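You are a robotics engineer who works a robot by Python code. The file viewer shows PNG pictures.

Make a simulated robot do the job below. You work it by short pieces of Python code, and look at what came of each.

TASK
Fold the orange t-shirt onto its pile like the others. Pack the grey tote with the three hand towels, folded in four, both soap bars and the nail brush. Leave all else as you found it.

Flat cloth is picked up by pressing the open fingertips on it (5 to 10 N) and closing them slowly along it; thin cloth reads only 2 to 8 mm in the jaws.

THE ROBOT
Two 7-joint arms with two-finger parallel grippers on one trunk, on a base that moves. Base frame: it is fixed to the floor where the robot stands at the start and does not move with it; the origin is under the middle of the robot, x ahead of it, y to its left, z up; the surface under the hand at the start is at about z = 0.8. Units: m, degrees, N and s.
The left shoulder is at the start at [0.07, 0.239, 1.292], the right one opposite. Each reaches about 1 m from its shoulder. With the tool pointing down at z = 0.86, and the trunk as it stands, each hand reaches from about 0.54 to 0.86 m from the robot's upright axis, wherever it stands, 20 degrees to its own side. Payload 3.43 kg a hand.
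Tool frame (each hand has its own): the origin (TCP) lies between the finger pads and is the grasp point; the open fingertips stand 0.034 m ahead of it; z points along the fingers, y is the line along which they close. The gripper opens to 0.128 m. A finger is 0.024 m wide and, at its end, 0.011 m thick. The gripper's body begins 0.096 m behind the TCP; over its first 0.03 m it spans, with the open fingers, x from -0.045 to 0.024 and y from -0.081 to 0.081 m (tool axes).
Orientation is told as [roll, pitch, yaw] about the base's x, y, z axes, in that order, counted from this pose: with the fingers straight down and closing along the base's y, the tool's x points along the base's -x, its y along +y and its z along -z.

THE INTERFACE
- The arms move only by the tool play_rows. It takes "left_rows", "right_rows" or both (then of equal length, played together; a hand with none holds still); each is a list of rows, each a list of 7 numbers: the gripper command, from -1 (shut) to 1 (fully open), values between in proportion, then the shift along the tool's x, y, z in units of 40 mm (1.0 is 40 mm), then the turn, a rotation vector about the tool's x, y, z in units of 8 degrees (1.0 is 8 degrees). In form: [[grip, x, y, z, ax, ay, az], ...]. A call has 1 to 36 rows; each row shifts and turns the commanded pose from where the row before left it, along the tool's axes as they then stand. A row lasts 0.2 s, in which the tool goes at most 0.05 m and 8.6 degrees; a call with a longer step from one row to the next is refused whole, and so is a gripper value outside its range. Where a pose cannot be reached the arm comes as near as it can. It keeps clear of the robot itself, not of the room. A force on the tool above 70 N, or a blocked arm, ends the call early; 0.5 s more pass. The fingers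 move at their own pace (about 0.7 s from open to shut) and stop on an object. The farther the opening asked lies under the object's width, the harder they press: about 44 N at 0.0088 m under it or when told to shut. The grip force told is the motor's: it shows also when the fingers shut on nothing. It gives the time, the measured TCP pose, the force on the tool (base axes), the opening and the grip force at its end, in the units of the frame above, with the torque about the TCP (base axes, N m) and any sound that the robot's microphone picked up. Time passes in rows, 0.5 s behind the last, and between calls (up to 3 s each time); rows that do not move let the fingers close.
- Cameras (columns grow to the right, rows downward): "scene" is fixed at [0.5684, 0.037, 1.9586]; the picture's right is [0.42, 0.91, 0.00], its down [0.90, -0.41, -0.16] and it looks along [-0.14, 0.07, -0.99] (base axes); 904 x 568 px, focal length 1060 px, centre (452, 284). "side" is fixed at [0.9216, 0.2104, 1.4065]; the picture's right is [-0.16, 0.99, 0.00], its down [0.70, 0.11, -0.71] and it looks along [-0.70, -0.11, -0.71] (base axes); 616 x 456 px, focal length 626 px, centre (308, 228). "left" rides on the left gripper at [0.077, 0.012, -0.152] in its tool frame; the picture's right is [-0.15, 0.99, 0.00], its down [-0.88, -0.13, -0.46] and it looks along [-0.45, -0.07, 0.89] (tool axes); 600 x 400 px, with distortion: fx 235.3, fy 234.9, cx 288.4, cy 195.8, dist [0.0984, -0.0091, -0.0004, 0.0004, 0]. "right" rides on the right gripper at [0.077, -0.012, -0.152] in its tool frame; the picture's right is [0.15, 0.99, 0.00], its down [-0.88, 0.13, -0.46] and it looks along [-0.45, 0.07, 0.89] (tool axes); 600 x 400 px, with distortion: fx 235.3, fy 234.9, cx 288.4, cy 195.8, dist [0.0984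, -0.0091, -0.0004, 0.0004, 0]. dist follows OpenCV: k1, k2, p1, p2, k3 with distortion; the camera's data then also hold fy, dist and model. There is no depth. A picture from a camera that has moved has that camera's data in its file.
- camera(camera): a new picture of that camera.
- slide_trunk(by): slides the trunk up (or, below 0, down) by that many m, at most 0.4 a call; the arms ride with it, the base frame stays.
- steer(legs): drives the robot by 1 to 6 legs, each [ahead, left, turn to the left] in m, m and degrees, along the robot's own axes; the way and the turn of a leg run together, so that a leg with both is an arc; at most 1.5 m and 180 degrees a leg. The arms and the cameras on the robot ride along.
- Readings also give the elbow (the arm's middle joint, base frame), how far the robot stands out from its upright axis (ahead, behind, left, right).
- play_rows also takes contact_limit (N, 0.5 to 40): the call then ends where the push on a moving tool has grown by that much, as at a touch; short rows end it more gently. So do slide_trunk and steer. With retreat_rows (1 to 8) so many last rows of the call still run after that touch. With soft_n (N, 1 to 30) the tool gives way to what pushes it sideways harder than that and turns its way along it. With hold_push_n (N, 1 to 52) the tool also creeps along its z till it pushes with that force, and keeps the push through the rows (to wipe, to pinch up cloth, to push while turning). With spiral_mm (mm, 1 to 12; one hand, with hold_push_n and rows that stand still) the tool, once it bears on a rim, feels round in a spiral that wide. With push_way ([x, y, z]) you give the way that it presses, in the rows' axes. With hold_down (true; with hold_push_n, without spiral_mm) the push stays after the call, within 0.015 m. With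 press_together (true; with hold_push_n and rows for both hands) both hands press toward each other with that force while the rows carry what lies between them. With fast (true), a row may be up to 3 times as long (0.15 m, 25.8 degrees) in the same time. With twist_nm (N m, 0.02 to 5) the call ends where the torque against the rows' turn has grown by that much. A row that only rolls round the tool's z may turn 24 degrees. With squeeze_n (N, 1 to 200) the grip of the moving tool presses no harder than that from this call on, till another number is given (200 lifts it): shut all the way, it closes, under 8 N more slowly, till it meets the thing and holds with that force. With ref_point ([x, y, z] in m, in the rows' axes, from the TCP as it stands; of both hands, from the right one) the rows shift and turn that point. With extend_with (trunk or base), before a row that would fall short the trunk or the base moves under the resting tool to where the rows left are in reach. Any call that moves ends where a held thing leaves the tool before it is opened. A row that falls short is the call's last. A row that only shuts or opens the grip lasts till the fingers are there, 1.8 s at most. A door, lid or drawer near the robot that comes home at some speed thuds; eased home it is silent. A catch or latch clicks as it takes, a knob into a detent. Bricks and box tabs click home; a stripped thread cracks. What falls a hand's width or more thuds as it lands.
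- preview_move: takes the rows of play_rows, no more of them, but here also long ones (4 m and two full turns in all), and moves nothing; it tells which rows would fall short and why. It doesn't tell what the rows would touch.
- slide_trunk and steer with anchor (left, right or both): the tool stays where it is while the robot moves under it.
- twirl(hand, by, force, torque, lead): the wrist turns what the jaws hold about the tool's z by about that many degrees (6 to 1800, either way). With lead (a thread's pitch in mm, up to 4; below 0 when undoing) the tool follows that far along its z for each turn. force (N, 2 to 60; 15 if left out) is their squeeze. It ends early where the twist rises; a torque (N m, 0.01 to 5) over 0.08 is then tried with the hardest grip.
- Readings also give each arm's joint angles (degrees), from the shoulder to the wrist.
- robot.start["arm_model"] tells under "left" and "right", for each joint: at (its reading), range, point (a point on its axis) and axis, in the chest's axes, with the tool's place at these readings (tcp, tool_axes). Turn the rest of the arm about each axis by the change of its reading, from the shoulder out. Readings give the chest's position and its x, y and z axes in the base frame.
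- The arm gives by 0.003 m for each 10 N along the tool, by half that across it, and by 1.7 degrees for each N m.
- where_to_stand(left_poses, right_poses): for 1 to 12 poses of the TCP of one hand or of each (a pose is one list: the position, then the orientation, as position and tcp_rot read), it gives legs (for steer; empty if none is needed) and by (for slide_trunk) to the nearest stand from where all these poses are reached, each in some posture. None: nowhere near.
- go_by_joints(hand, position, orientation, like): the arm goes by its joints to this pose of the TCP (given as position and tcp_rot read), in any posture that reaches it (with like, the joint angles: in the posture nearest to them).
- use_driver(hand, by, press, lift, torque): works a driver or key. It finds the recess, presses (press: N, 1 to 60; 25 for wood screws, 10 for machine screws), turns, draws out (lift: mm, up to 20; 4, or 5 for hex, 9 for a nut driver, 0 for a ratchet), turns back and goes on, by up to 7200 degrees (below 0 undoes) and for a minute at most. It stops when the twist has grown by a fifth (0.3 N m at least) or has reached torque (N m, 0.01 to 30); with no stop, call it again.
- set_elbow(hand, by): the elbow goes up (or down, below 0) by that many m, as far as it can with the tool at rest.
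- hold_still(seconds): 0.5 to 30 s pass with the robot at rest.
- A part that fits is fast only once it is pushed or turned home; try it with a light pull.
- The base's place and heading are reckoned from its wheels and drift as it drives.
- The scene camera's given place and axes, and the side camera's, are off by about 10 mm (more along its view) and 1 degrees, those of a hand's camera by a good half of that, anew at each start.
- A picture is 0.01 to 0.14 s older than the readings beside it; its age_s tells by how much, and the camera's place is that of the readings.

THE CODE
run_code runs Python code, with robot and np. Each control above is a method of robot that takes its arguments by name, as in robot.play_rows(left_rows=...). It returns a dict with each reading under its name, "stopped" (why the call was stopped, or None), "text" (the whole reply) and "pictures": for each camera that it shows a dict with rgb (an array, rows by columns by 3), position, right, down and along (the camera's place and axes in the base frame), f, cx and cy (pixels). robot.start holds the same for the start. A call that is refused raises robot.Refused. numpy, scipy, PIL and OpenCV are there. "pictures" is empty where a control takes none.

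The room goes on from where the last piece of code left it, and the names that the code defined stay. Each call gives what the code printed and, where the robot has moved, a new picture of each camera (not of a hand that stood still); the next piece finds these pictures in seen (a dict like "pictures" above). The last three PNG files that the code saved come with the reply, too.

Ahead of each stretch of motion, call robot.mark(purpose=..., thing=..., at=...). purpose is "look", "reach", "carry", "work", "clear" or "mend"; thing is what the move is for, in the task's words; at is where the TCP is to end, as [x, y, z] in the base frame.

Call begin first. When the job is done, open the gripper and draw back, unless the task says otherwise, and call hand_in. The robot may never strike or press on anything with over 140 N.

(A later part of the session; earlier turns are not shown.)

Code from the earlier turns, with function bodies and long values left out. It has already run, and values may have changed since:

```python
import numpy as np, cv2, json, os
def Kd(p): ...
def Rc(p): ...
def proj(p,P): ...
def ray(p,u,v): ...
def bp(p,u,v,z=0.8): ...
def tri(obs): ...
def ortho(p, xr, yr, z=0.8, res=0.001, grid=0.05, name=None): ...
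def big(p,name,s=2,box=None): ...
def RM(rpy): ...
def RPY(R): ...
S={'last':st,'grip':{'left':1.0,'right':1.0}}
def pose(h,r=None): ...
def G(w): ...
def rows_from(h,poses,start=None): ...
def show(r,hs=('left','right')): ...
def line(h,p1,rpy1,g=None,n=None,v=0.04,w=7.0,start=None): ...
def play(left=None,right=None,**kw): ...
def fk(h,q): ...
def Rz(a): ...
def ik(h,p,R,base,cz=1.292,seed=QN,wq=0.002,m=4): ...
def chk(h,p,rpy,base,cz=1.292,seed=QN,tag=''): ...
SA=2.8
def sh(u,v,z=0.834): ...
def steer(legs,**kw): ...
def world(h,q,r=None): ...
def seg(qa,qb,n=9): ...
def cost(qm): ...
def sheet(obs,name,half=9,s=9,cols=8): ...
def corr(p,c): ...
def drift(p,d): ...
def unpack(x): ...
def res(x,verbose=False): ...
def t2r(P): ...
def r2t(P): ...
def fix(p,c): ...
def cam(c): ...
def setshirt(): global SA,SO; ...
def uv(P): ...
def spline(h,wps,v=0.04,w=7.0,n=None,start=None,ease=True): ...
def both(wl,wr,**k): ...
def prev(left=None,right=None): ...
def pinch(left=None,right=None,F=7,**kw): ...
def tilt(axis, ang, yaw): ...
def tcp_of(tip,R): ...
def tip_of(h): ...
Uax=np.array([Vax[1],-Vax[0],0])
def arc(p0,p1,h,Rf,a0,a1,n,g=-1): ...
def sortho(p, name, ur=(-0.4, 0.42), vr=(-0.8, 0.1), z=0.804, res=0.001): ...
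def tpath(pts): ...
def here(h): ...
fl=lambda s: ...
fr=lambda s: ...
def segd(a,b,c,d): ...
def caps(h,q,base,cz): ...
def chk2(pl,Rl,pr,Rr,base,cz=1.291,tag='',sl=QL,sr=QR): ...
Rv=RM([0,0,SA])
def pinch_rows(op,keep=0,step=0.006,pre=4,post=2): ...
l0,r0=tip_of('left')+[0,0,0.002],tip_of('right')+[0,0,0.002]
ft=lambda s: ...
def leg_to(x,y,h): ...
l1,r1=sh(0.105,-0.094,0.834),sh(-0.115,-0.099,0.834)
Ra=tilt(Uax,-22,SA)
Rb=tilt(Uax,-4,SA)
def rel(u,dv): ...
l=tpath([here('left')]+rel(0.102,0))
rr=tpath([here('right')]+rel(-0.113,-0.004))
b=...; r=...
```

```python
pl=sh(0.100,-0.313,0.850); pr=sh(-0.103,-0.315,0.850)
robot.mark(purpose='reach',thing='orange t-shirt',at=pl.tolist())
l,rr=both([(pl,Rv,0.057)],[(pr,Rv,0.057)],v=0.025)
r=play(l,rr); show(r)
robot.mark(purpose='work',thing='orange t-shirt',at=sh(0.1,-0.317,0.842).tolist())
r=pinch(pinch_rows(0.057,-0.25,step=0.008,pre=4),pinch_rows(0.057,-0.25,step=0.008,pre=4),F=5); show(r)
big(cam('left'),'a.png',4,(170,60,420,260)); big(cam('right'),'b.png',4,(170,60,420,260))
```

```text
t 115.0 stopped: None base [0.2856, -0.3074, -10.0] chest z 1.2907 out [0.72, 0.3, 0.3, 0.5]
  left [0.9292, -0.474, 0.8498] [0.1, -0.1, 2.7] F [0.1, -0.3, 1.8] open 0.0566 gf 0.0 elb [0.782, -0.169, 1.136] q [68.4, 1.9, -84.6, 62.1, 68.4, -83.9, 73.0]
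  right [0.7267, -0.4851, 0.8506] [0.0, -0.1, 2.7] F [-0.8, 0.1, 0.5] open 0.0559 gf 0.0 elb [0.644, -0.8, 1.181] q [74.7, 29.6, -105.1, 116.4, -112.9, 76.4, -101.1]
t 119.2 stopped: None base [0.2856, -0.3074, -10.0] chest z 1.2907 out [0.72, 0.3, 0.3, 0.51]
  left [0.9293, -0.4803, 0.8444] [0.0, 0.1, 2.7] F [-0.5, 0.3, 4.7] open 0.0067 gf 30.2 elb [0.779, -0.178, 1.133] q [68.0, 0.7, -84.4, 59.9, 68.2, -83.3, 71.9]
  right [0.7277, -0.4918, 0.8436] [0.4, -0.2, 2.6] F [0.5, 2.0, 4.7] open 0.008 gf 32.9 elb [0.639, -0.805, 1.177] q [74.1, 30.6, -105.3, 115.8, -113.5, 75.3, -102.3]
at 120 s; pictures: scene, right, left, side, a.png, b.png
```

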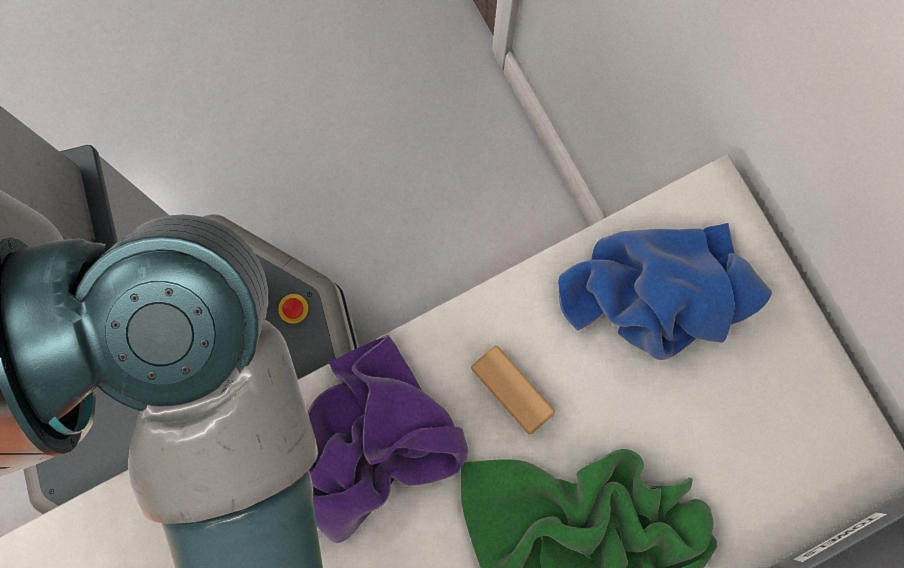

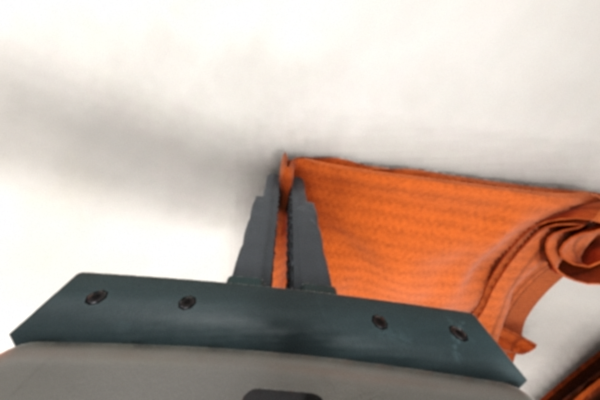

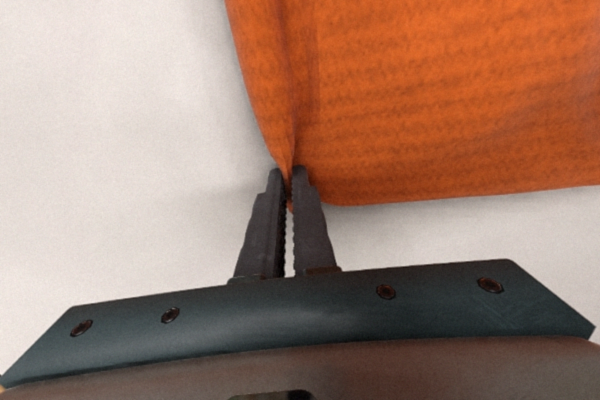

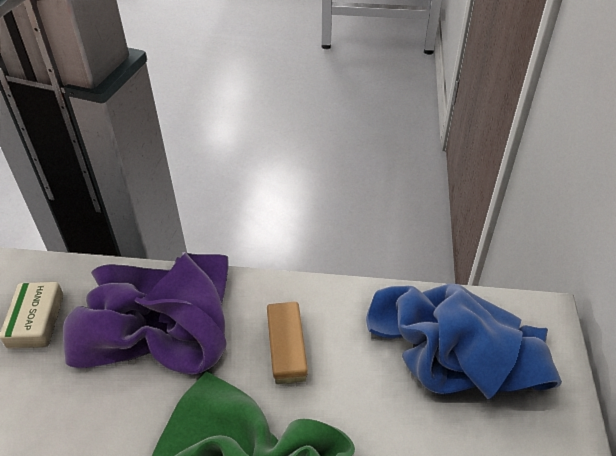

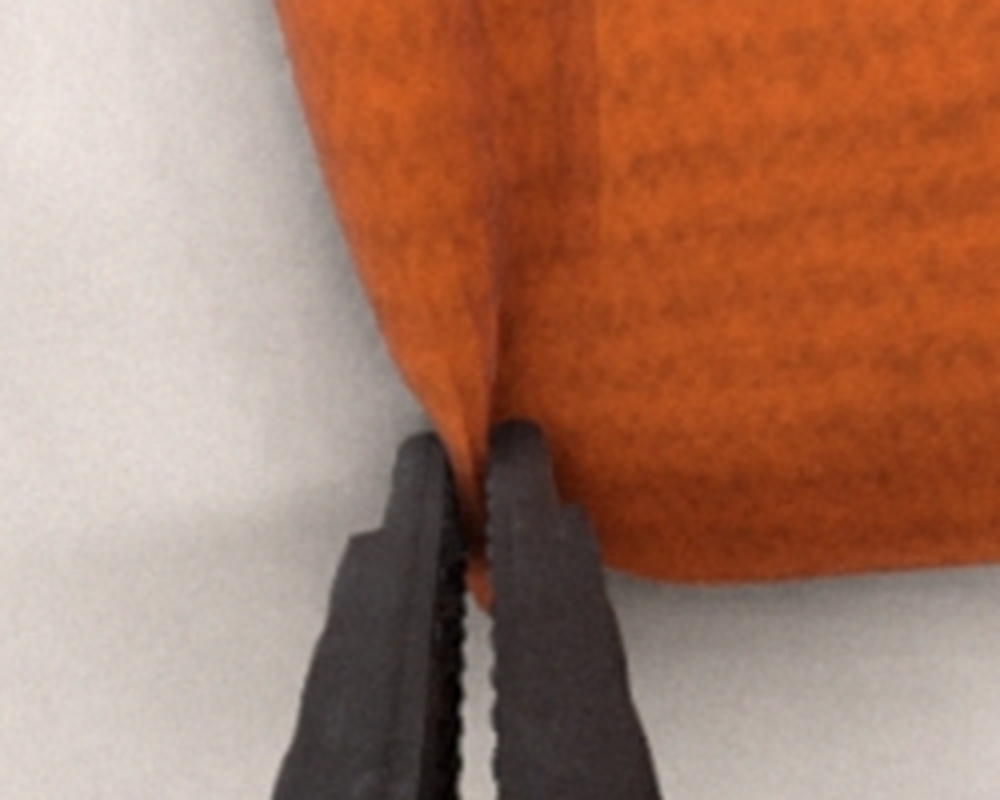

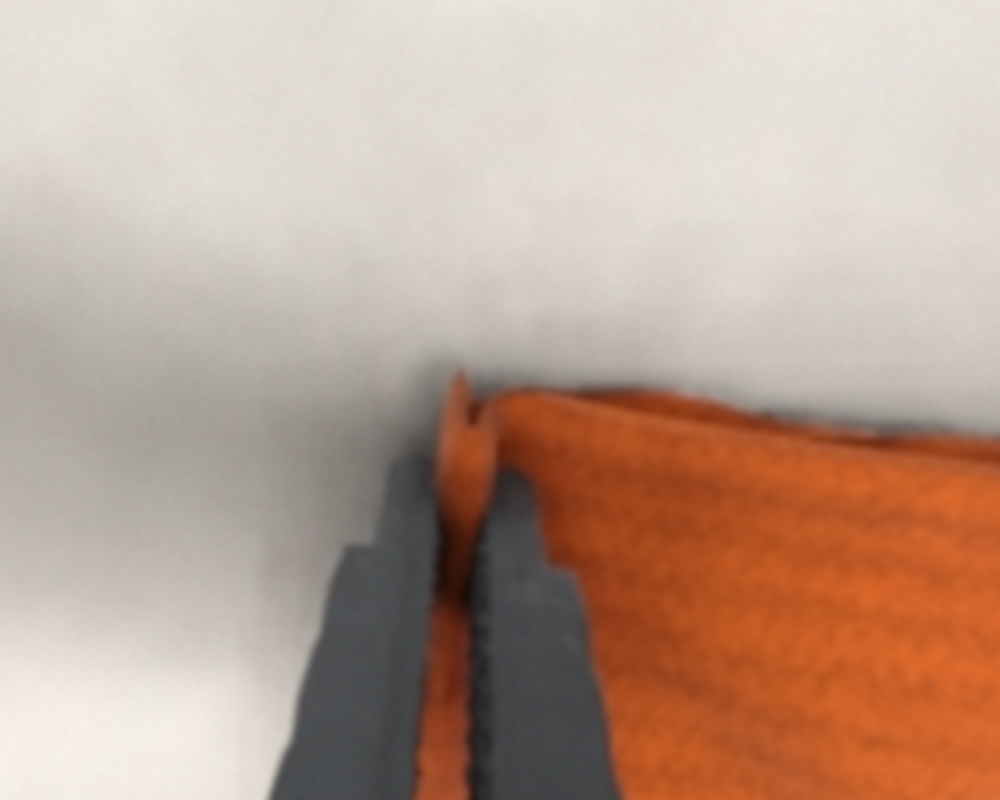

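```python
PN=np.array([0.806,0.039,0]); PA=3.3     # pile: middle of its near edge (told frame), heading
def pw(a,b,z): return PN+Rz(PA)@np.array([a,b,z])
HW=0.1015
def hold(c,psi,z,tl,twl=0,twr=0):
    """c: middle of the held edge; psi: yaw of the hands; tl: lean (fingers toward the chest side)"""
    e=Rz(psi)@np.array([1.,0,0]); out=[]
    for s,tw in((1,twl),(-1,twr)):
        R=tilt(e,-tl,psi+tw); out+=[tcp_of(np.r_[c[:2],z]+s*HW*e,R),R]
    return out
print(hold(pw(0.3,0,0),93,1.2,30)[1][:,2])
sl=np.array(S['last']['left_joint angles']); sr=np.array(S['last']['right_joint angles'])
b2=tuple(S['last']['robot x, y, heading'])
for c,psi,z in((sh(0,-0.22),3,1.0),(sh(0,-0.10),3,1.10),(sh(-0.02,-0.06),15,1.16)):
    sl,sr=chk2(*hold(c,psi,z,0),b2,tag='lift',sl=sl,sr=sr)
b3=(0.34,-0.32,20)
for c,psi,z,tl,twr in(((0.74,0.02),45,1.26,0,0),((0.95,0.03),75,1.26,15,-10),(pw(0.345,0,0),93,1.23,30,-35),(pw(0.25,0,0),93,1.12,30,-20),(pw(0.14,0,0),93,1.0,30,-5),(pw(0.03,0,0),93,0.885,30,0)):
    sl,sr=chk2(*hold(np.array(c),psi,z,tl,0,twr),b3,1.39,tag='lay',sl=sl,sr=sr)
```

```text
[ 0.4993  0.0262 -0.866 ]
lift (0.2856, -0.3074, -10.0) L [ 80.  17. -77.  86.  80. -99.  81.] e0.000 elb [ 0.82 -0.06  1.23] | R [ 90.  19. -94. 122. -91.  87. -90.] e0.000 gap 0.043
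lift (0.2856, -0.3074, -10.0) L [  86.   31.  -72.   98.   89. -107.   79.] e0.000 elb [0.81 0.04 1.28] | R [ 99.   2. -86. 111. -80.  91. -84.] e0.000 gap 0.043
lift (0.2856, -0.3074, -10.0) L [  91.   38.  -69.  104.   96. -111.   92.] e0.000 elb [0.79 0.1  1.31] | R [103.  -0. -80. 109. -74.  95. -94.] e0.000 gap 0.043
lay (0.34, -0.32, 20) L [  91.   40.  -69.  103.   96. -111.   90.] e0.000 elb [0.56 0.29 1.41] | R [103.  -2. -80. 106. -74.  95. -95.] e0.000 gap 0.043
lay (0.34, -0.32, 20) L [ 90.  32. -69.  79.  83. -96. 100.] e0.000 elb [0.61 0.25 1.41] | R [ 105.    6.  -91.   86.  -88.   98. -146.] e0.000 gap 0.043
lay (0.34, -0.32, 20) L [ 89.  19. -71.  50.  71. -74. 103.] e0.000 elb [0.68 0.18 1.4 ] | R [ 100.    2.  -99.   55. -105.   79. -164.] e0.000 gap 0.043
lay (0.34, -0.32, 20) L [ 77.  34. -73.  81.  64. -71. 119.] e0.000 elb [0.6  0.26 1.32] | R [  96.    6. -105.   79. -112.   78. -156.] e0.000 gap 0.043
lay (0.34, -0.32, 20) L [ 64.  45. -76. 100.  52. -65. 131.] e0.000 elb [0.5  0.3  1.26] | R [  89.    3. -113.   93. -122.   78. -149.] e0.000 gap 0.043
lay (0.34, -0.32, 20) L [ 48.  53. -78. 110.  37. -57. 140.] e0.000 elb [0.42 0.31 1.21] | R [  77.   -4. -120.   96. -132.   82. -138.] e0.000 gap 0.043
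at 120 s; pictures: none, as the robot has not moved
```

```python
def wl_wr(states):
    H=[hold(np.array(c),*rest) for c,*rest in states]
    return [(h[0],h[1],None) for h in H],[(h[2],h[3],None) for h in H]
l,rr=both(*wl_wr([(sh(0,-0.312),3,0.85,0),(sh(0,-0.25),3,0.98,0),(sh(0,-0.13),4,1.095,0),(sh(-0.01,-0.065),14,1.16,0)]),v=0.032)
if prev(l,rr):
    robot.mark(purpose='carry',thing='orange t-shirt',at=pw(0.03,0.1,0.91).tolist())
    r=play(l,rr); show(r)
    r=robot.slide_trunk(by=0.10); S['last']=r; show(r)
```

```text
every row is in reach
t 127.4 stopped: None base [0.2856, -0.3074, -10.0] chest z 1.2914 out [0.65, 0.3, 0.56, 0.3]
  left [0.9033, -0.2077, 1.193] [0.1, -0.1, 14.2] F [-0.3, -0.1, -0.7] open 0.0066 gf 29.9 elb [0.774, 0.098, 1.362] q [100.9, 39.0, -83.8, 101.4, 100.7, -101.0, 88.0]
  right [0.7066, -0.254, 1.19] [-0.7, 0.3, 14.1] F [0.3, 0.2, -1.0] open 0.0078 gf 32.8 elb [0.725, -0.587, 1.393] q [102.9, -0.9, -80.8, 106.9, -75.0, 95.3, -94.5]
t 129.3 stopped: None base [0.2856, -0.3074, -10.0] chest z 1.3918 out [0.65, 0.3, 0.56, 0.3]
  left [0.9034, -0.2077, 1.2919] [0.1, -0.1, 14.3] F [-0.7, -0.3, -0.3] open 0.0066 gf 29.7 elb [0.774, 0.099, 1.463] q [101.0, 39.0, -84.1, 101.6, 100.7, -100.7, 88.2]
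  right [0.7072, -0.2539, 1.2894] [-0.7, 0.3, 14.1] F [-0.3, -0.2, -1.3] open 0.0078 gf 32.4 elb [0.726, -0.587, 1.492] q [102.7, -0.9, -80.7, 107.0, -75.2, 95.5, -94.4]
at 129 s; pictures: scene, right, left, side
```

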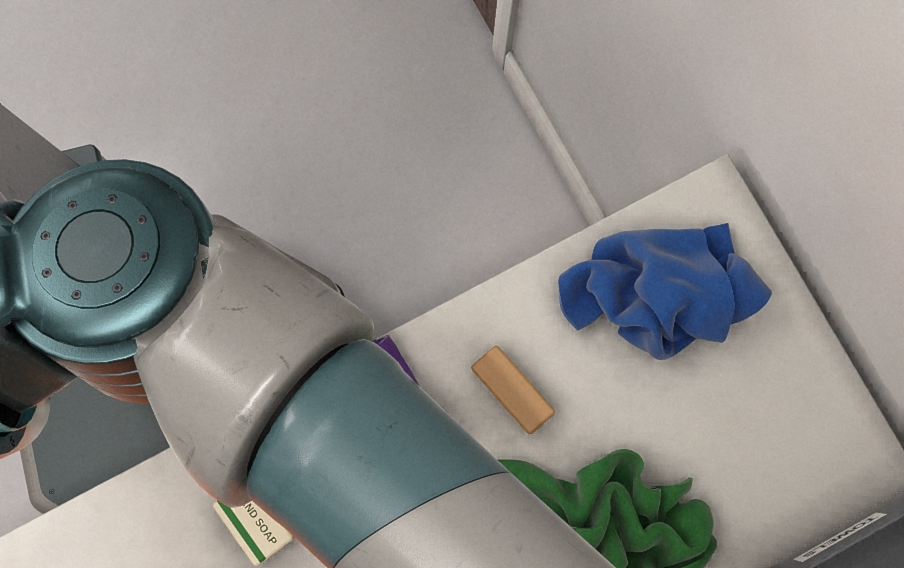

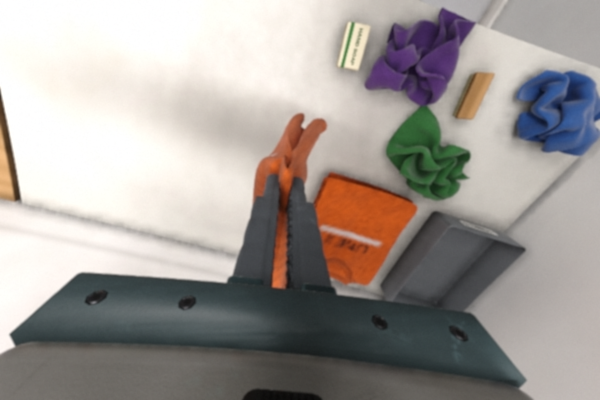

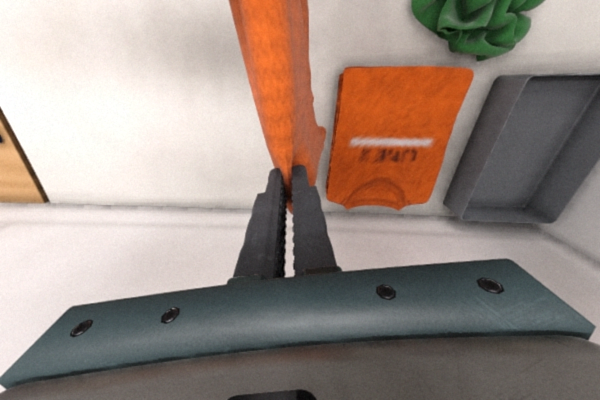

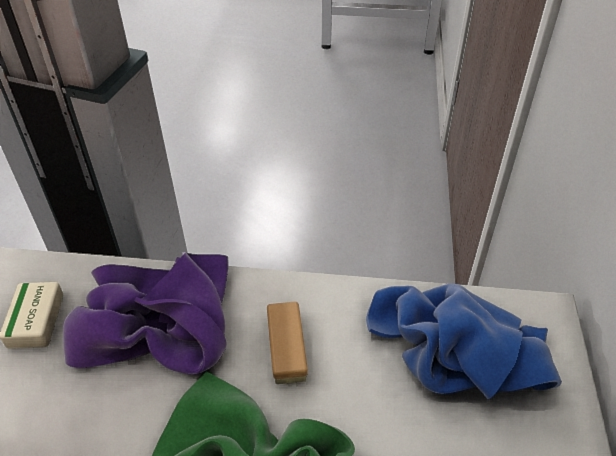

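```python
r=steer([leg_to(0.34,-0.32,20)]); show(r)
a=cam('left');b=cam('right')
big(b,'b.png',4,(190,60,420,290)); big(a,'a.png',3,(150,0,450,290))
ortho(a,(0.7,1.3),(-0.3,0.5),z=0.85,res=0.0008,name='o1.png');
```

```text
t 131.8 stopped: None base [0.3363, -0.3164, 19.4] chest z 1.3919 out [0.65, 0.3, 0.56, 0.3]
  left [0.8279, 0.0714, 1.2935] [0.1, -0.2, 43.6] F [-0.7, -0.5, -0.3] open 0.0064 gf 30.1 elb [0.566, 0.277, 1.463] q [101.1, 38.9, -84.1, 101.7, 100.8, -100.8, 88.2]
  right [0.6795, -0.0645, 1.2903] [-0.6, 0.2, 43.4] F [0.3, 0.6, -0.9] open 0.0077 gf 32.3 elb [0.86, -0.344, 1.492] q [102.8, -0.9, -80.7, 107.0, -75.1, 95.5, -94.3]
at 132 s; pictures: scene, right, left, side, b.png, a.png, o1.png
```

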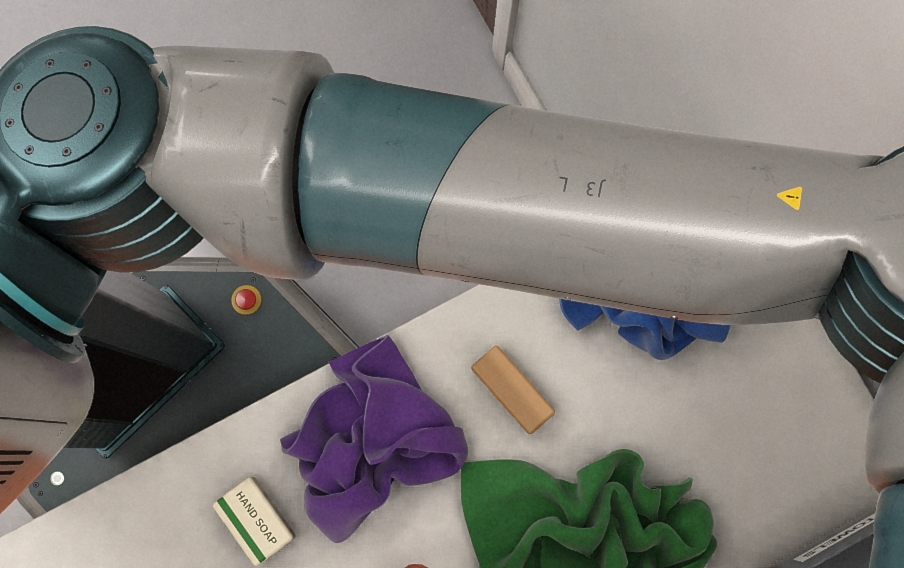

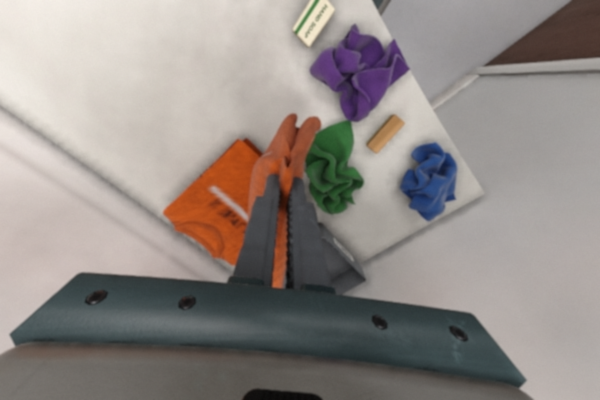

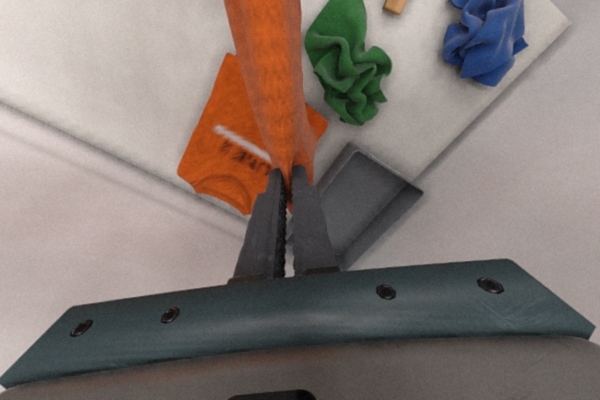

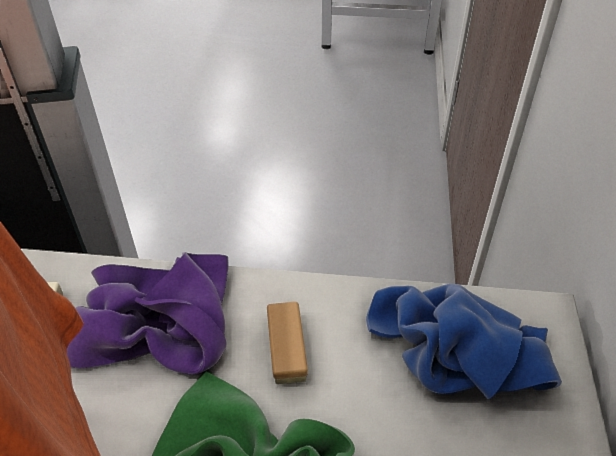

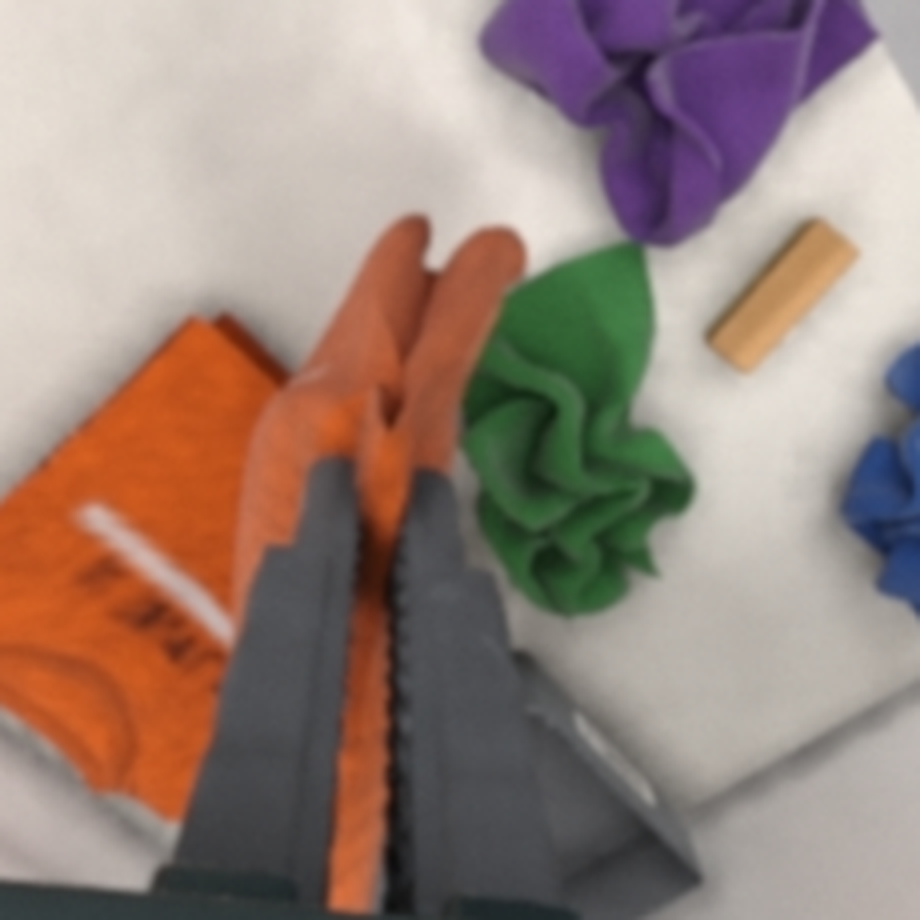

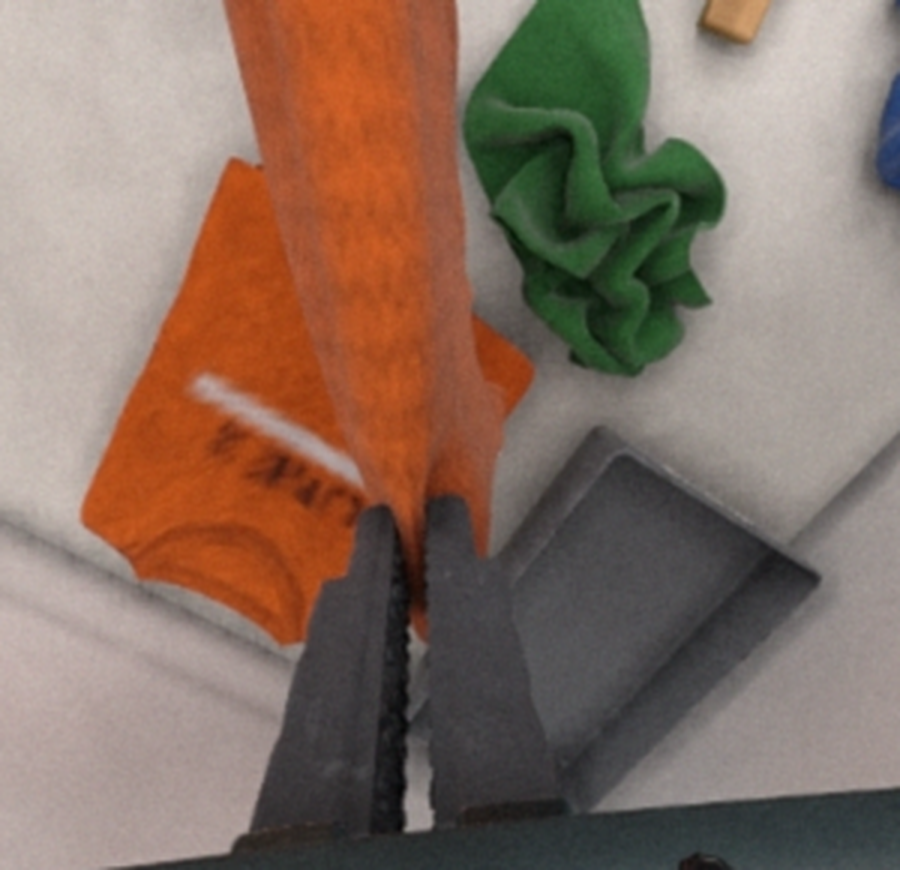

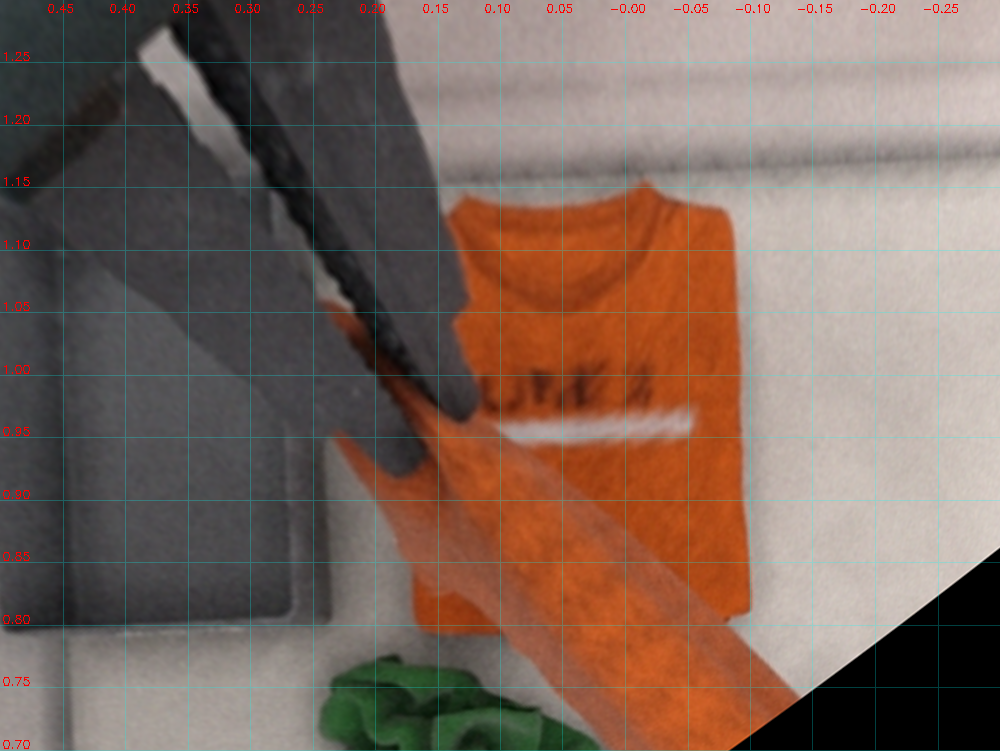

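```python
sd2=cam('side'); sc3=cam('scene')
print(tri([(b,320,120),(sd2,83,324)]))
print(tip_of('left'),tip_of('right'))
big(sd2,'a.png',4,(0,200,160,456)); big(sc3,'b.png',6,(360,520,480,568))
for z in (0.89,0.91,0.93,0.95): print(z,bp(b,294,114,z),bp(b,316,117,z),bp(sc3,417,565,z),bp(sd2,83,324,z))
```

```text
(array([ 0.6235, -0.0328,  0.9516]), [0.0006332041447623822, 0.0006332041447623579])
[0.8279 0.0715 1.2595] [ 0.6797 -0.0648  1.2563]
0.89 [ 0.6623 -0.0679  0.89  ] [ 0.6277 -0.0322  0.89  ] [ 0.6384 -0.0341  0.89  ] [ 0.5833 -0.0668  0.89  ]
0.91 [ 0.6608 -0.0701  0.91  ] [ 0.6274 -0.0357  0.91  ] [ 0.6369 -0.0327  0.91  ] [ 0.5962 -0.0556  0.91  ]
0.93 [ 0.6593 -0.0722  0.93  ] [ 0.6272 -0.0391  0.93  ] [ 0.6354 -0.0313  0.93  ] [ 0.609  -0.0445  0.93  ]
0.95 [ 0.6578 -0.0744  0.95  ] [ 0.6269 -0.0426  0.95  ] [ 0.6338 -0.0299  0.95  ] [ 0.6219 -0.0334  0.95  ]
at 134 s; pictures: a.png, b.png
```

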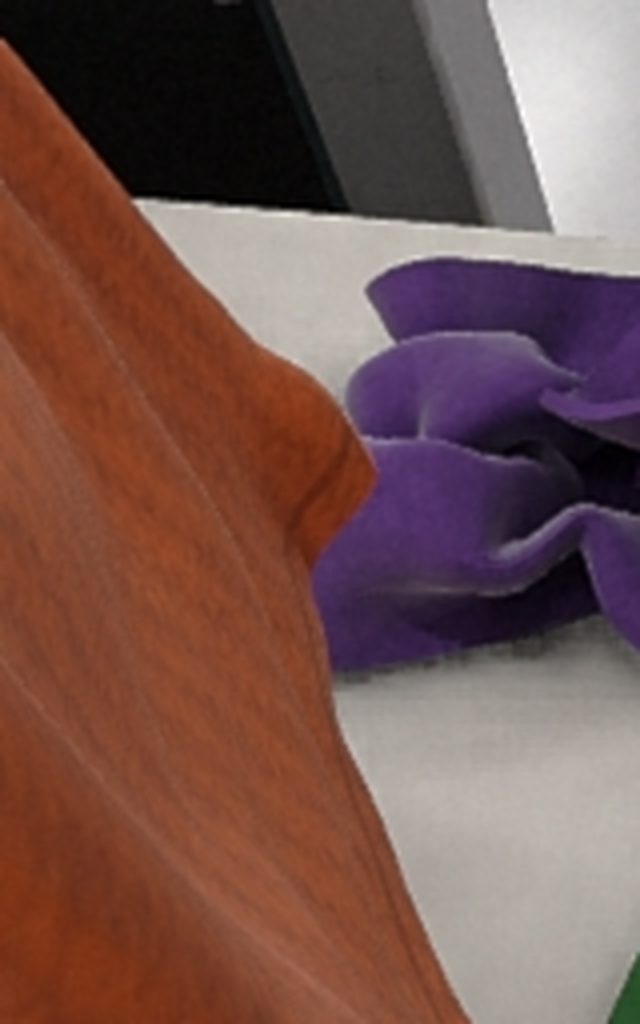

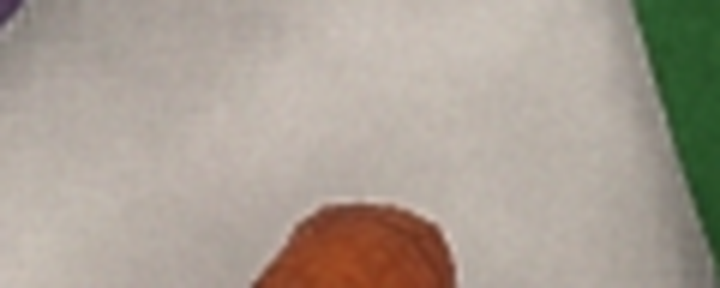

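```python
PN=np.array([0.802,0.034,0]); PA=3.5
l,rr=both(*wl_wr([((0.92,0.03),72,1.255,14,0,-8),(pw(0.30,0,0),91,1.235,31,0,-30),(pw(0.365,0,0),93.5,1.205,35,0,-36)]),v=0.025,w=5)
print(len(l))
lay=[(pw(0.365,0,0),93.5,1.17,35,0,-36),(pw(0.30,0,0),93.5,1.145,35,0,-27),(pw(0.2,0,0),93.5,1.065,35,0,-12),(pw(0.1,0,0),93.5,0.965,35,0,0),(pw(0.035,0,0),93.5,0.885,35,0,0)]
if prev(l,rr):
    r=play(l,rr); show(r)
    a=cam('left');b=cam('right')
    big(b,'b.png',2); big(a,'a.png',2)
```

```text
22
every row is in reach
t 138.9 stopped: None base [0.3363, -0.3163, 19.4] chest z 1.3925 out [0.95, 0.3, 0.44, 0.31]
  left [1.1425, 0.1571, 1.2326] [-35.0, 0.2, 93.7] F [-0.2, -2.4, 1.3] open 0.0064 gf 28.9 elb [0.666, 0.187, 1.4] q [90.4, 21.4, -83.3, 53.8, 75.6, -61.9, 108.6]
  right [1.1539, -0.0447, 1.2329] [-29.2, -19.4, 62.9] F [-0.8, 2.8, 1.8] open 0.0077 gf 32.3 elb [0.879, -0.367, 1.445] q [97.7, 2.8, -99.7, 56.4, -111.8, 74.9, -160.2]
at 139 s; pictures: scene, right, left, side, b.png, a.png
```

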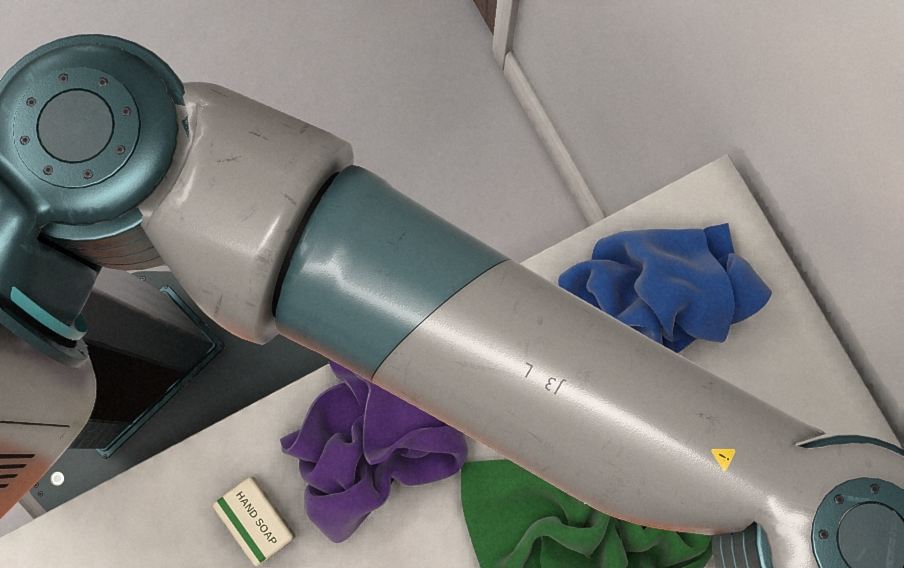

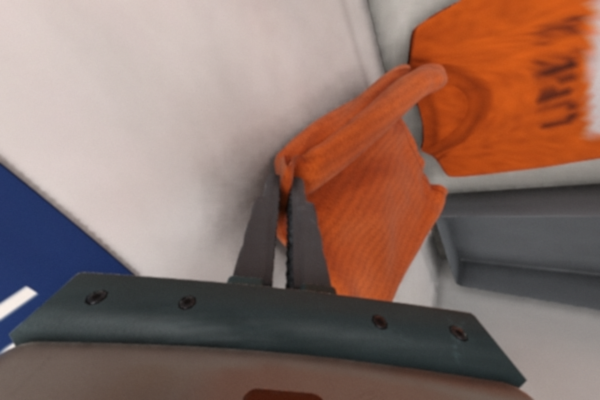

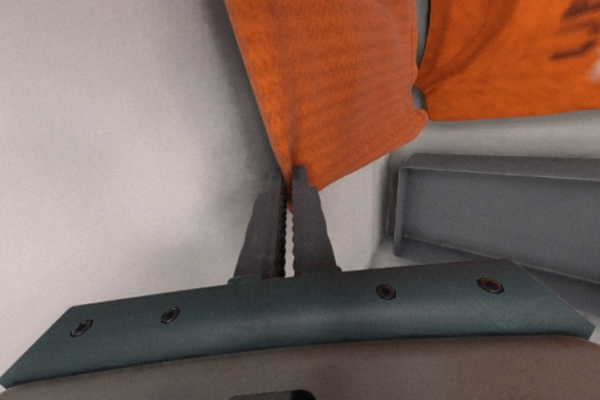

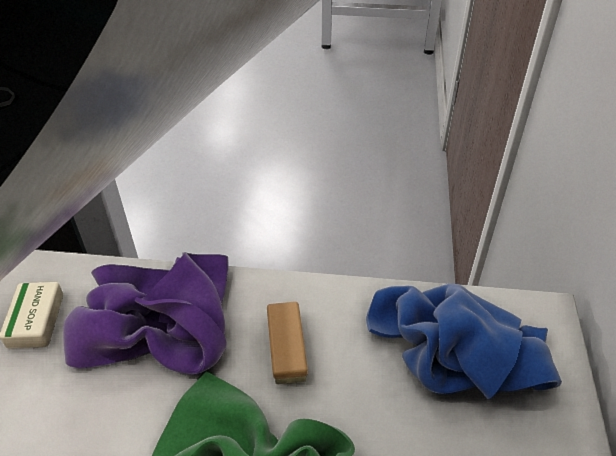

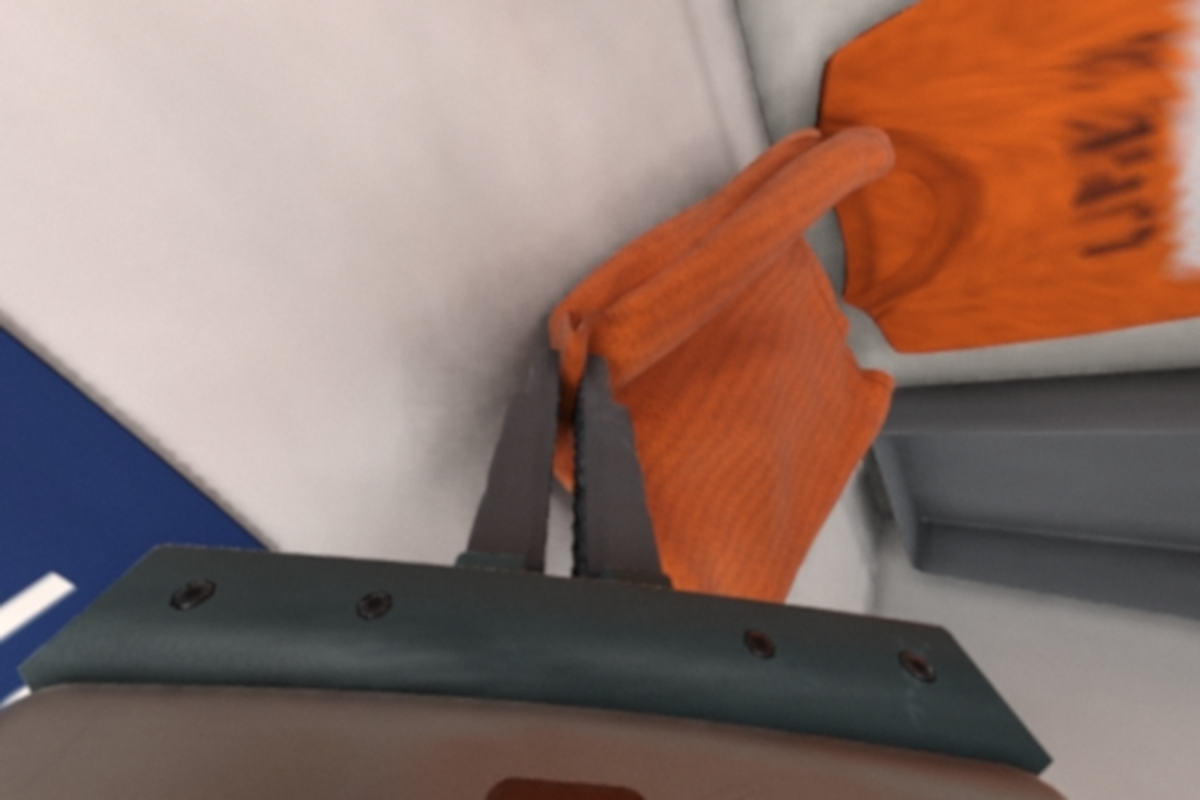

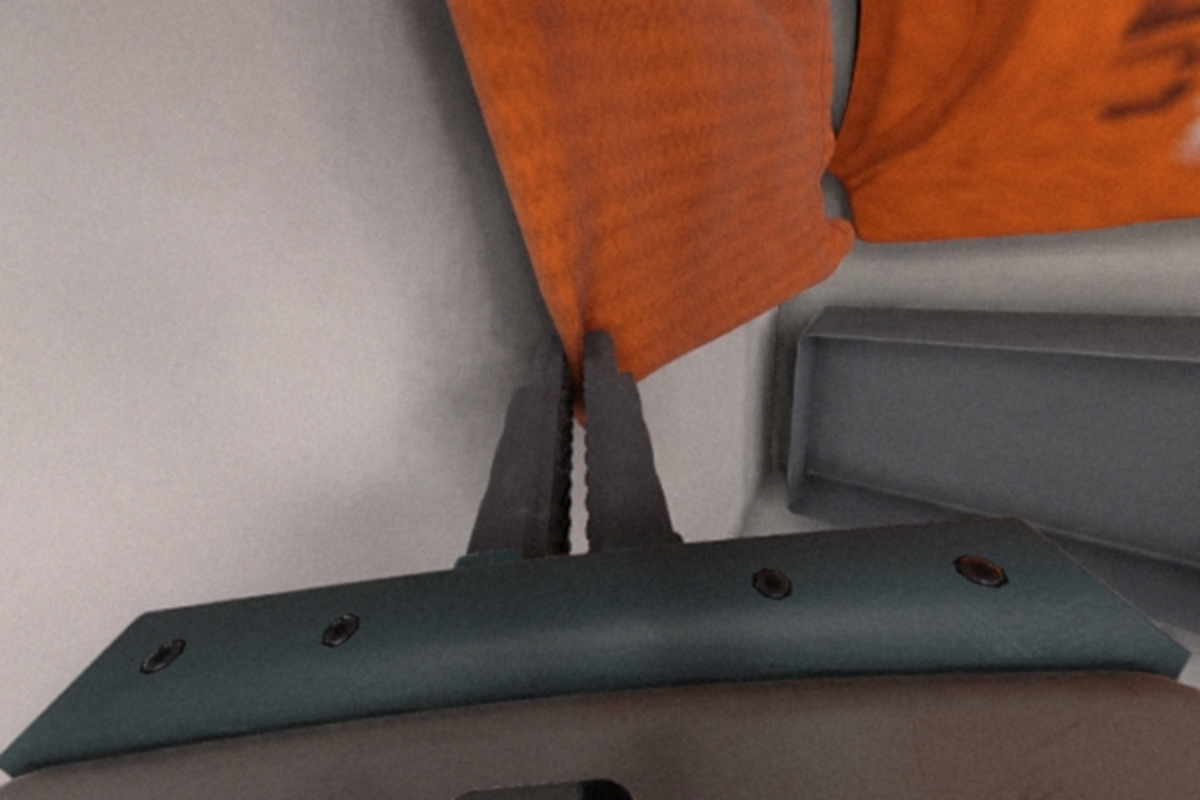

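```python
print(tri([(b,445,187),(a,425,112)]), bp(b,444,73,0.9), bp(b,408,65,0.895))
l,rr=both(*wl_wr([(pw(0.365,0,0),93.5,1.160,35,0,-36),(pw(0.335,0,0),93.5,1.148,35,0,-32),(pw(0.275,0,0),93.5,1.132,35,0,-24)]),v=0.014,w=4)
if prev(l,rr):
    r=play(l,rr); show(r)
    a=cam('left');b=cam('right')
    big(b,'b.png',4,(260,0,560,260)); big(a,'a.png',4,(230,0,530,260))
```

```text
(array([1.1074, 0.1627, 0.9235]), [0.0017808557729588688, 0.0017808557729588521]) [ 1.0919 -0.0193  0.9   ] [ 1.1339 -0.0463  0.895 ]
every row is in reach
t 143.1 stopped: None base [0.3363, -0.3163, 19.4] chest z 1.392 out [0.86, 0.3, 0.54, 0.33]
  left [1.0498, 0.1508, 1.1589] [-35.0, -0.1, 93.4] F [0.3, -1.6, 1.0] open 0.0064 gf 28.8 elb [0.594, 0.261, 1.358] q [84.3, 35.2, -85.8, 81.7, 65.5, -60.5, 125.4]
  right [1.0638, -0.0517, 1.1587] [-32.7, -13.9, 73.4] F [0.8, 2.7, 2.1] open 0.0076 gf 31.5 elb [0.89, -0.393, 1.428] q [95.9, 6.4, -105.5, 78.8, -117.7, 76.9, -150.6]
at 143 s; pictures: scene, right, left, side, b.png, a.png
```

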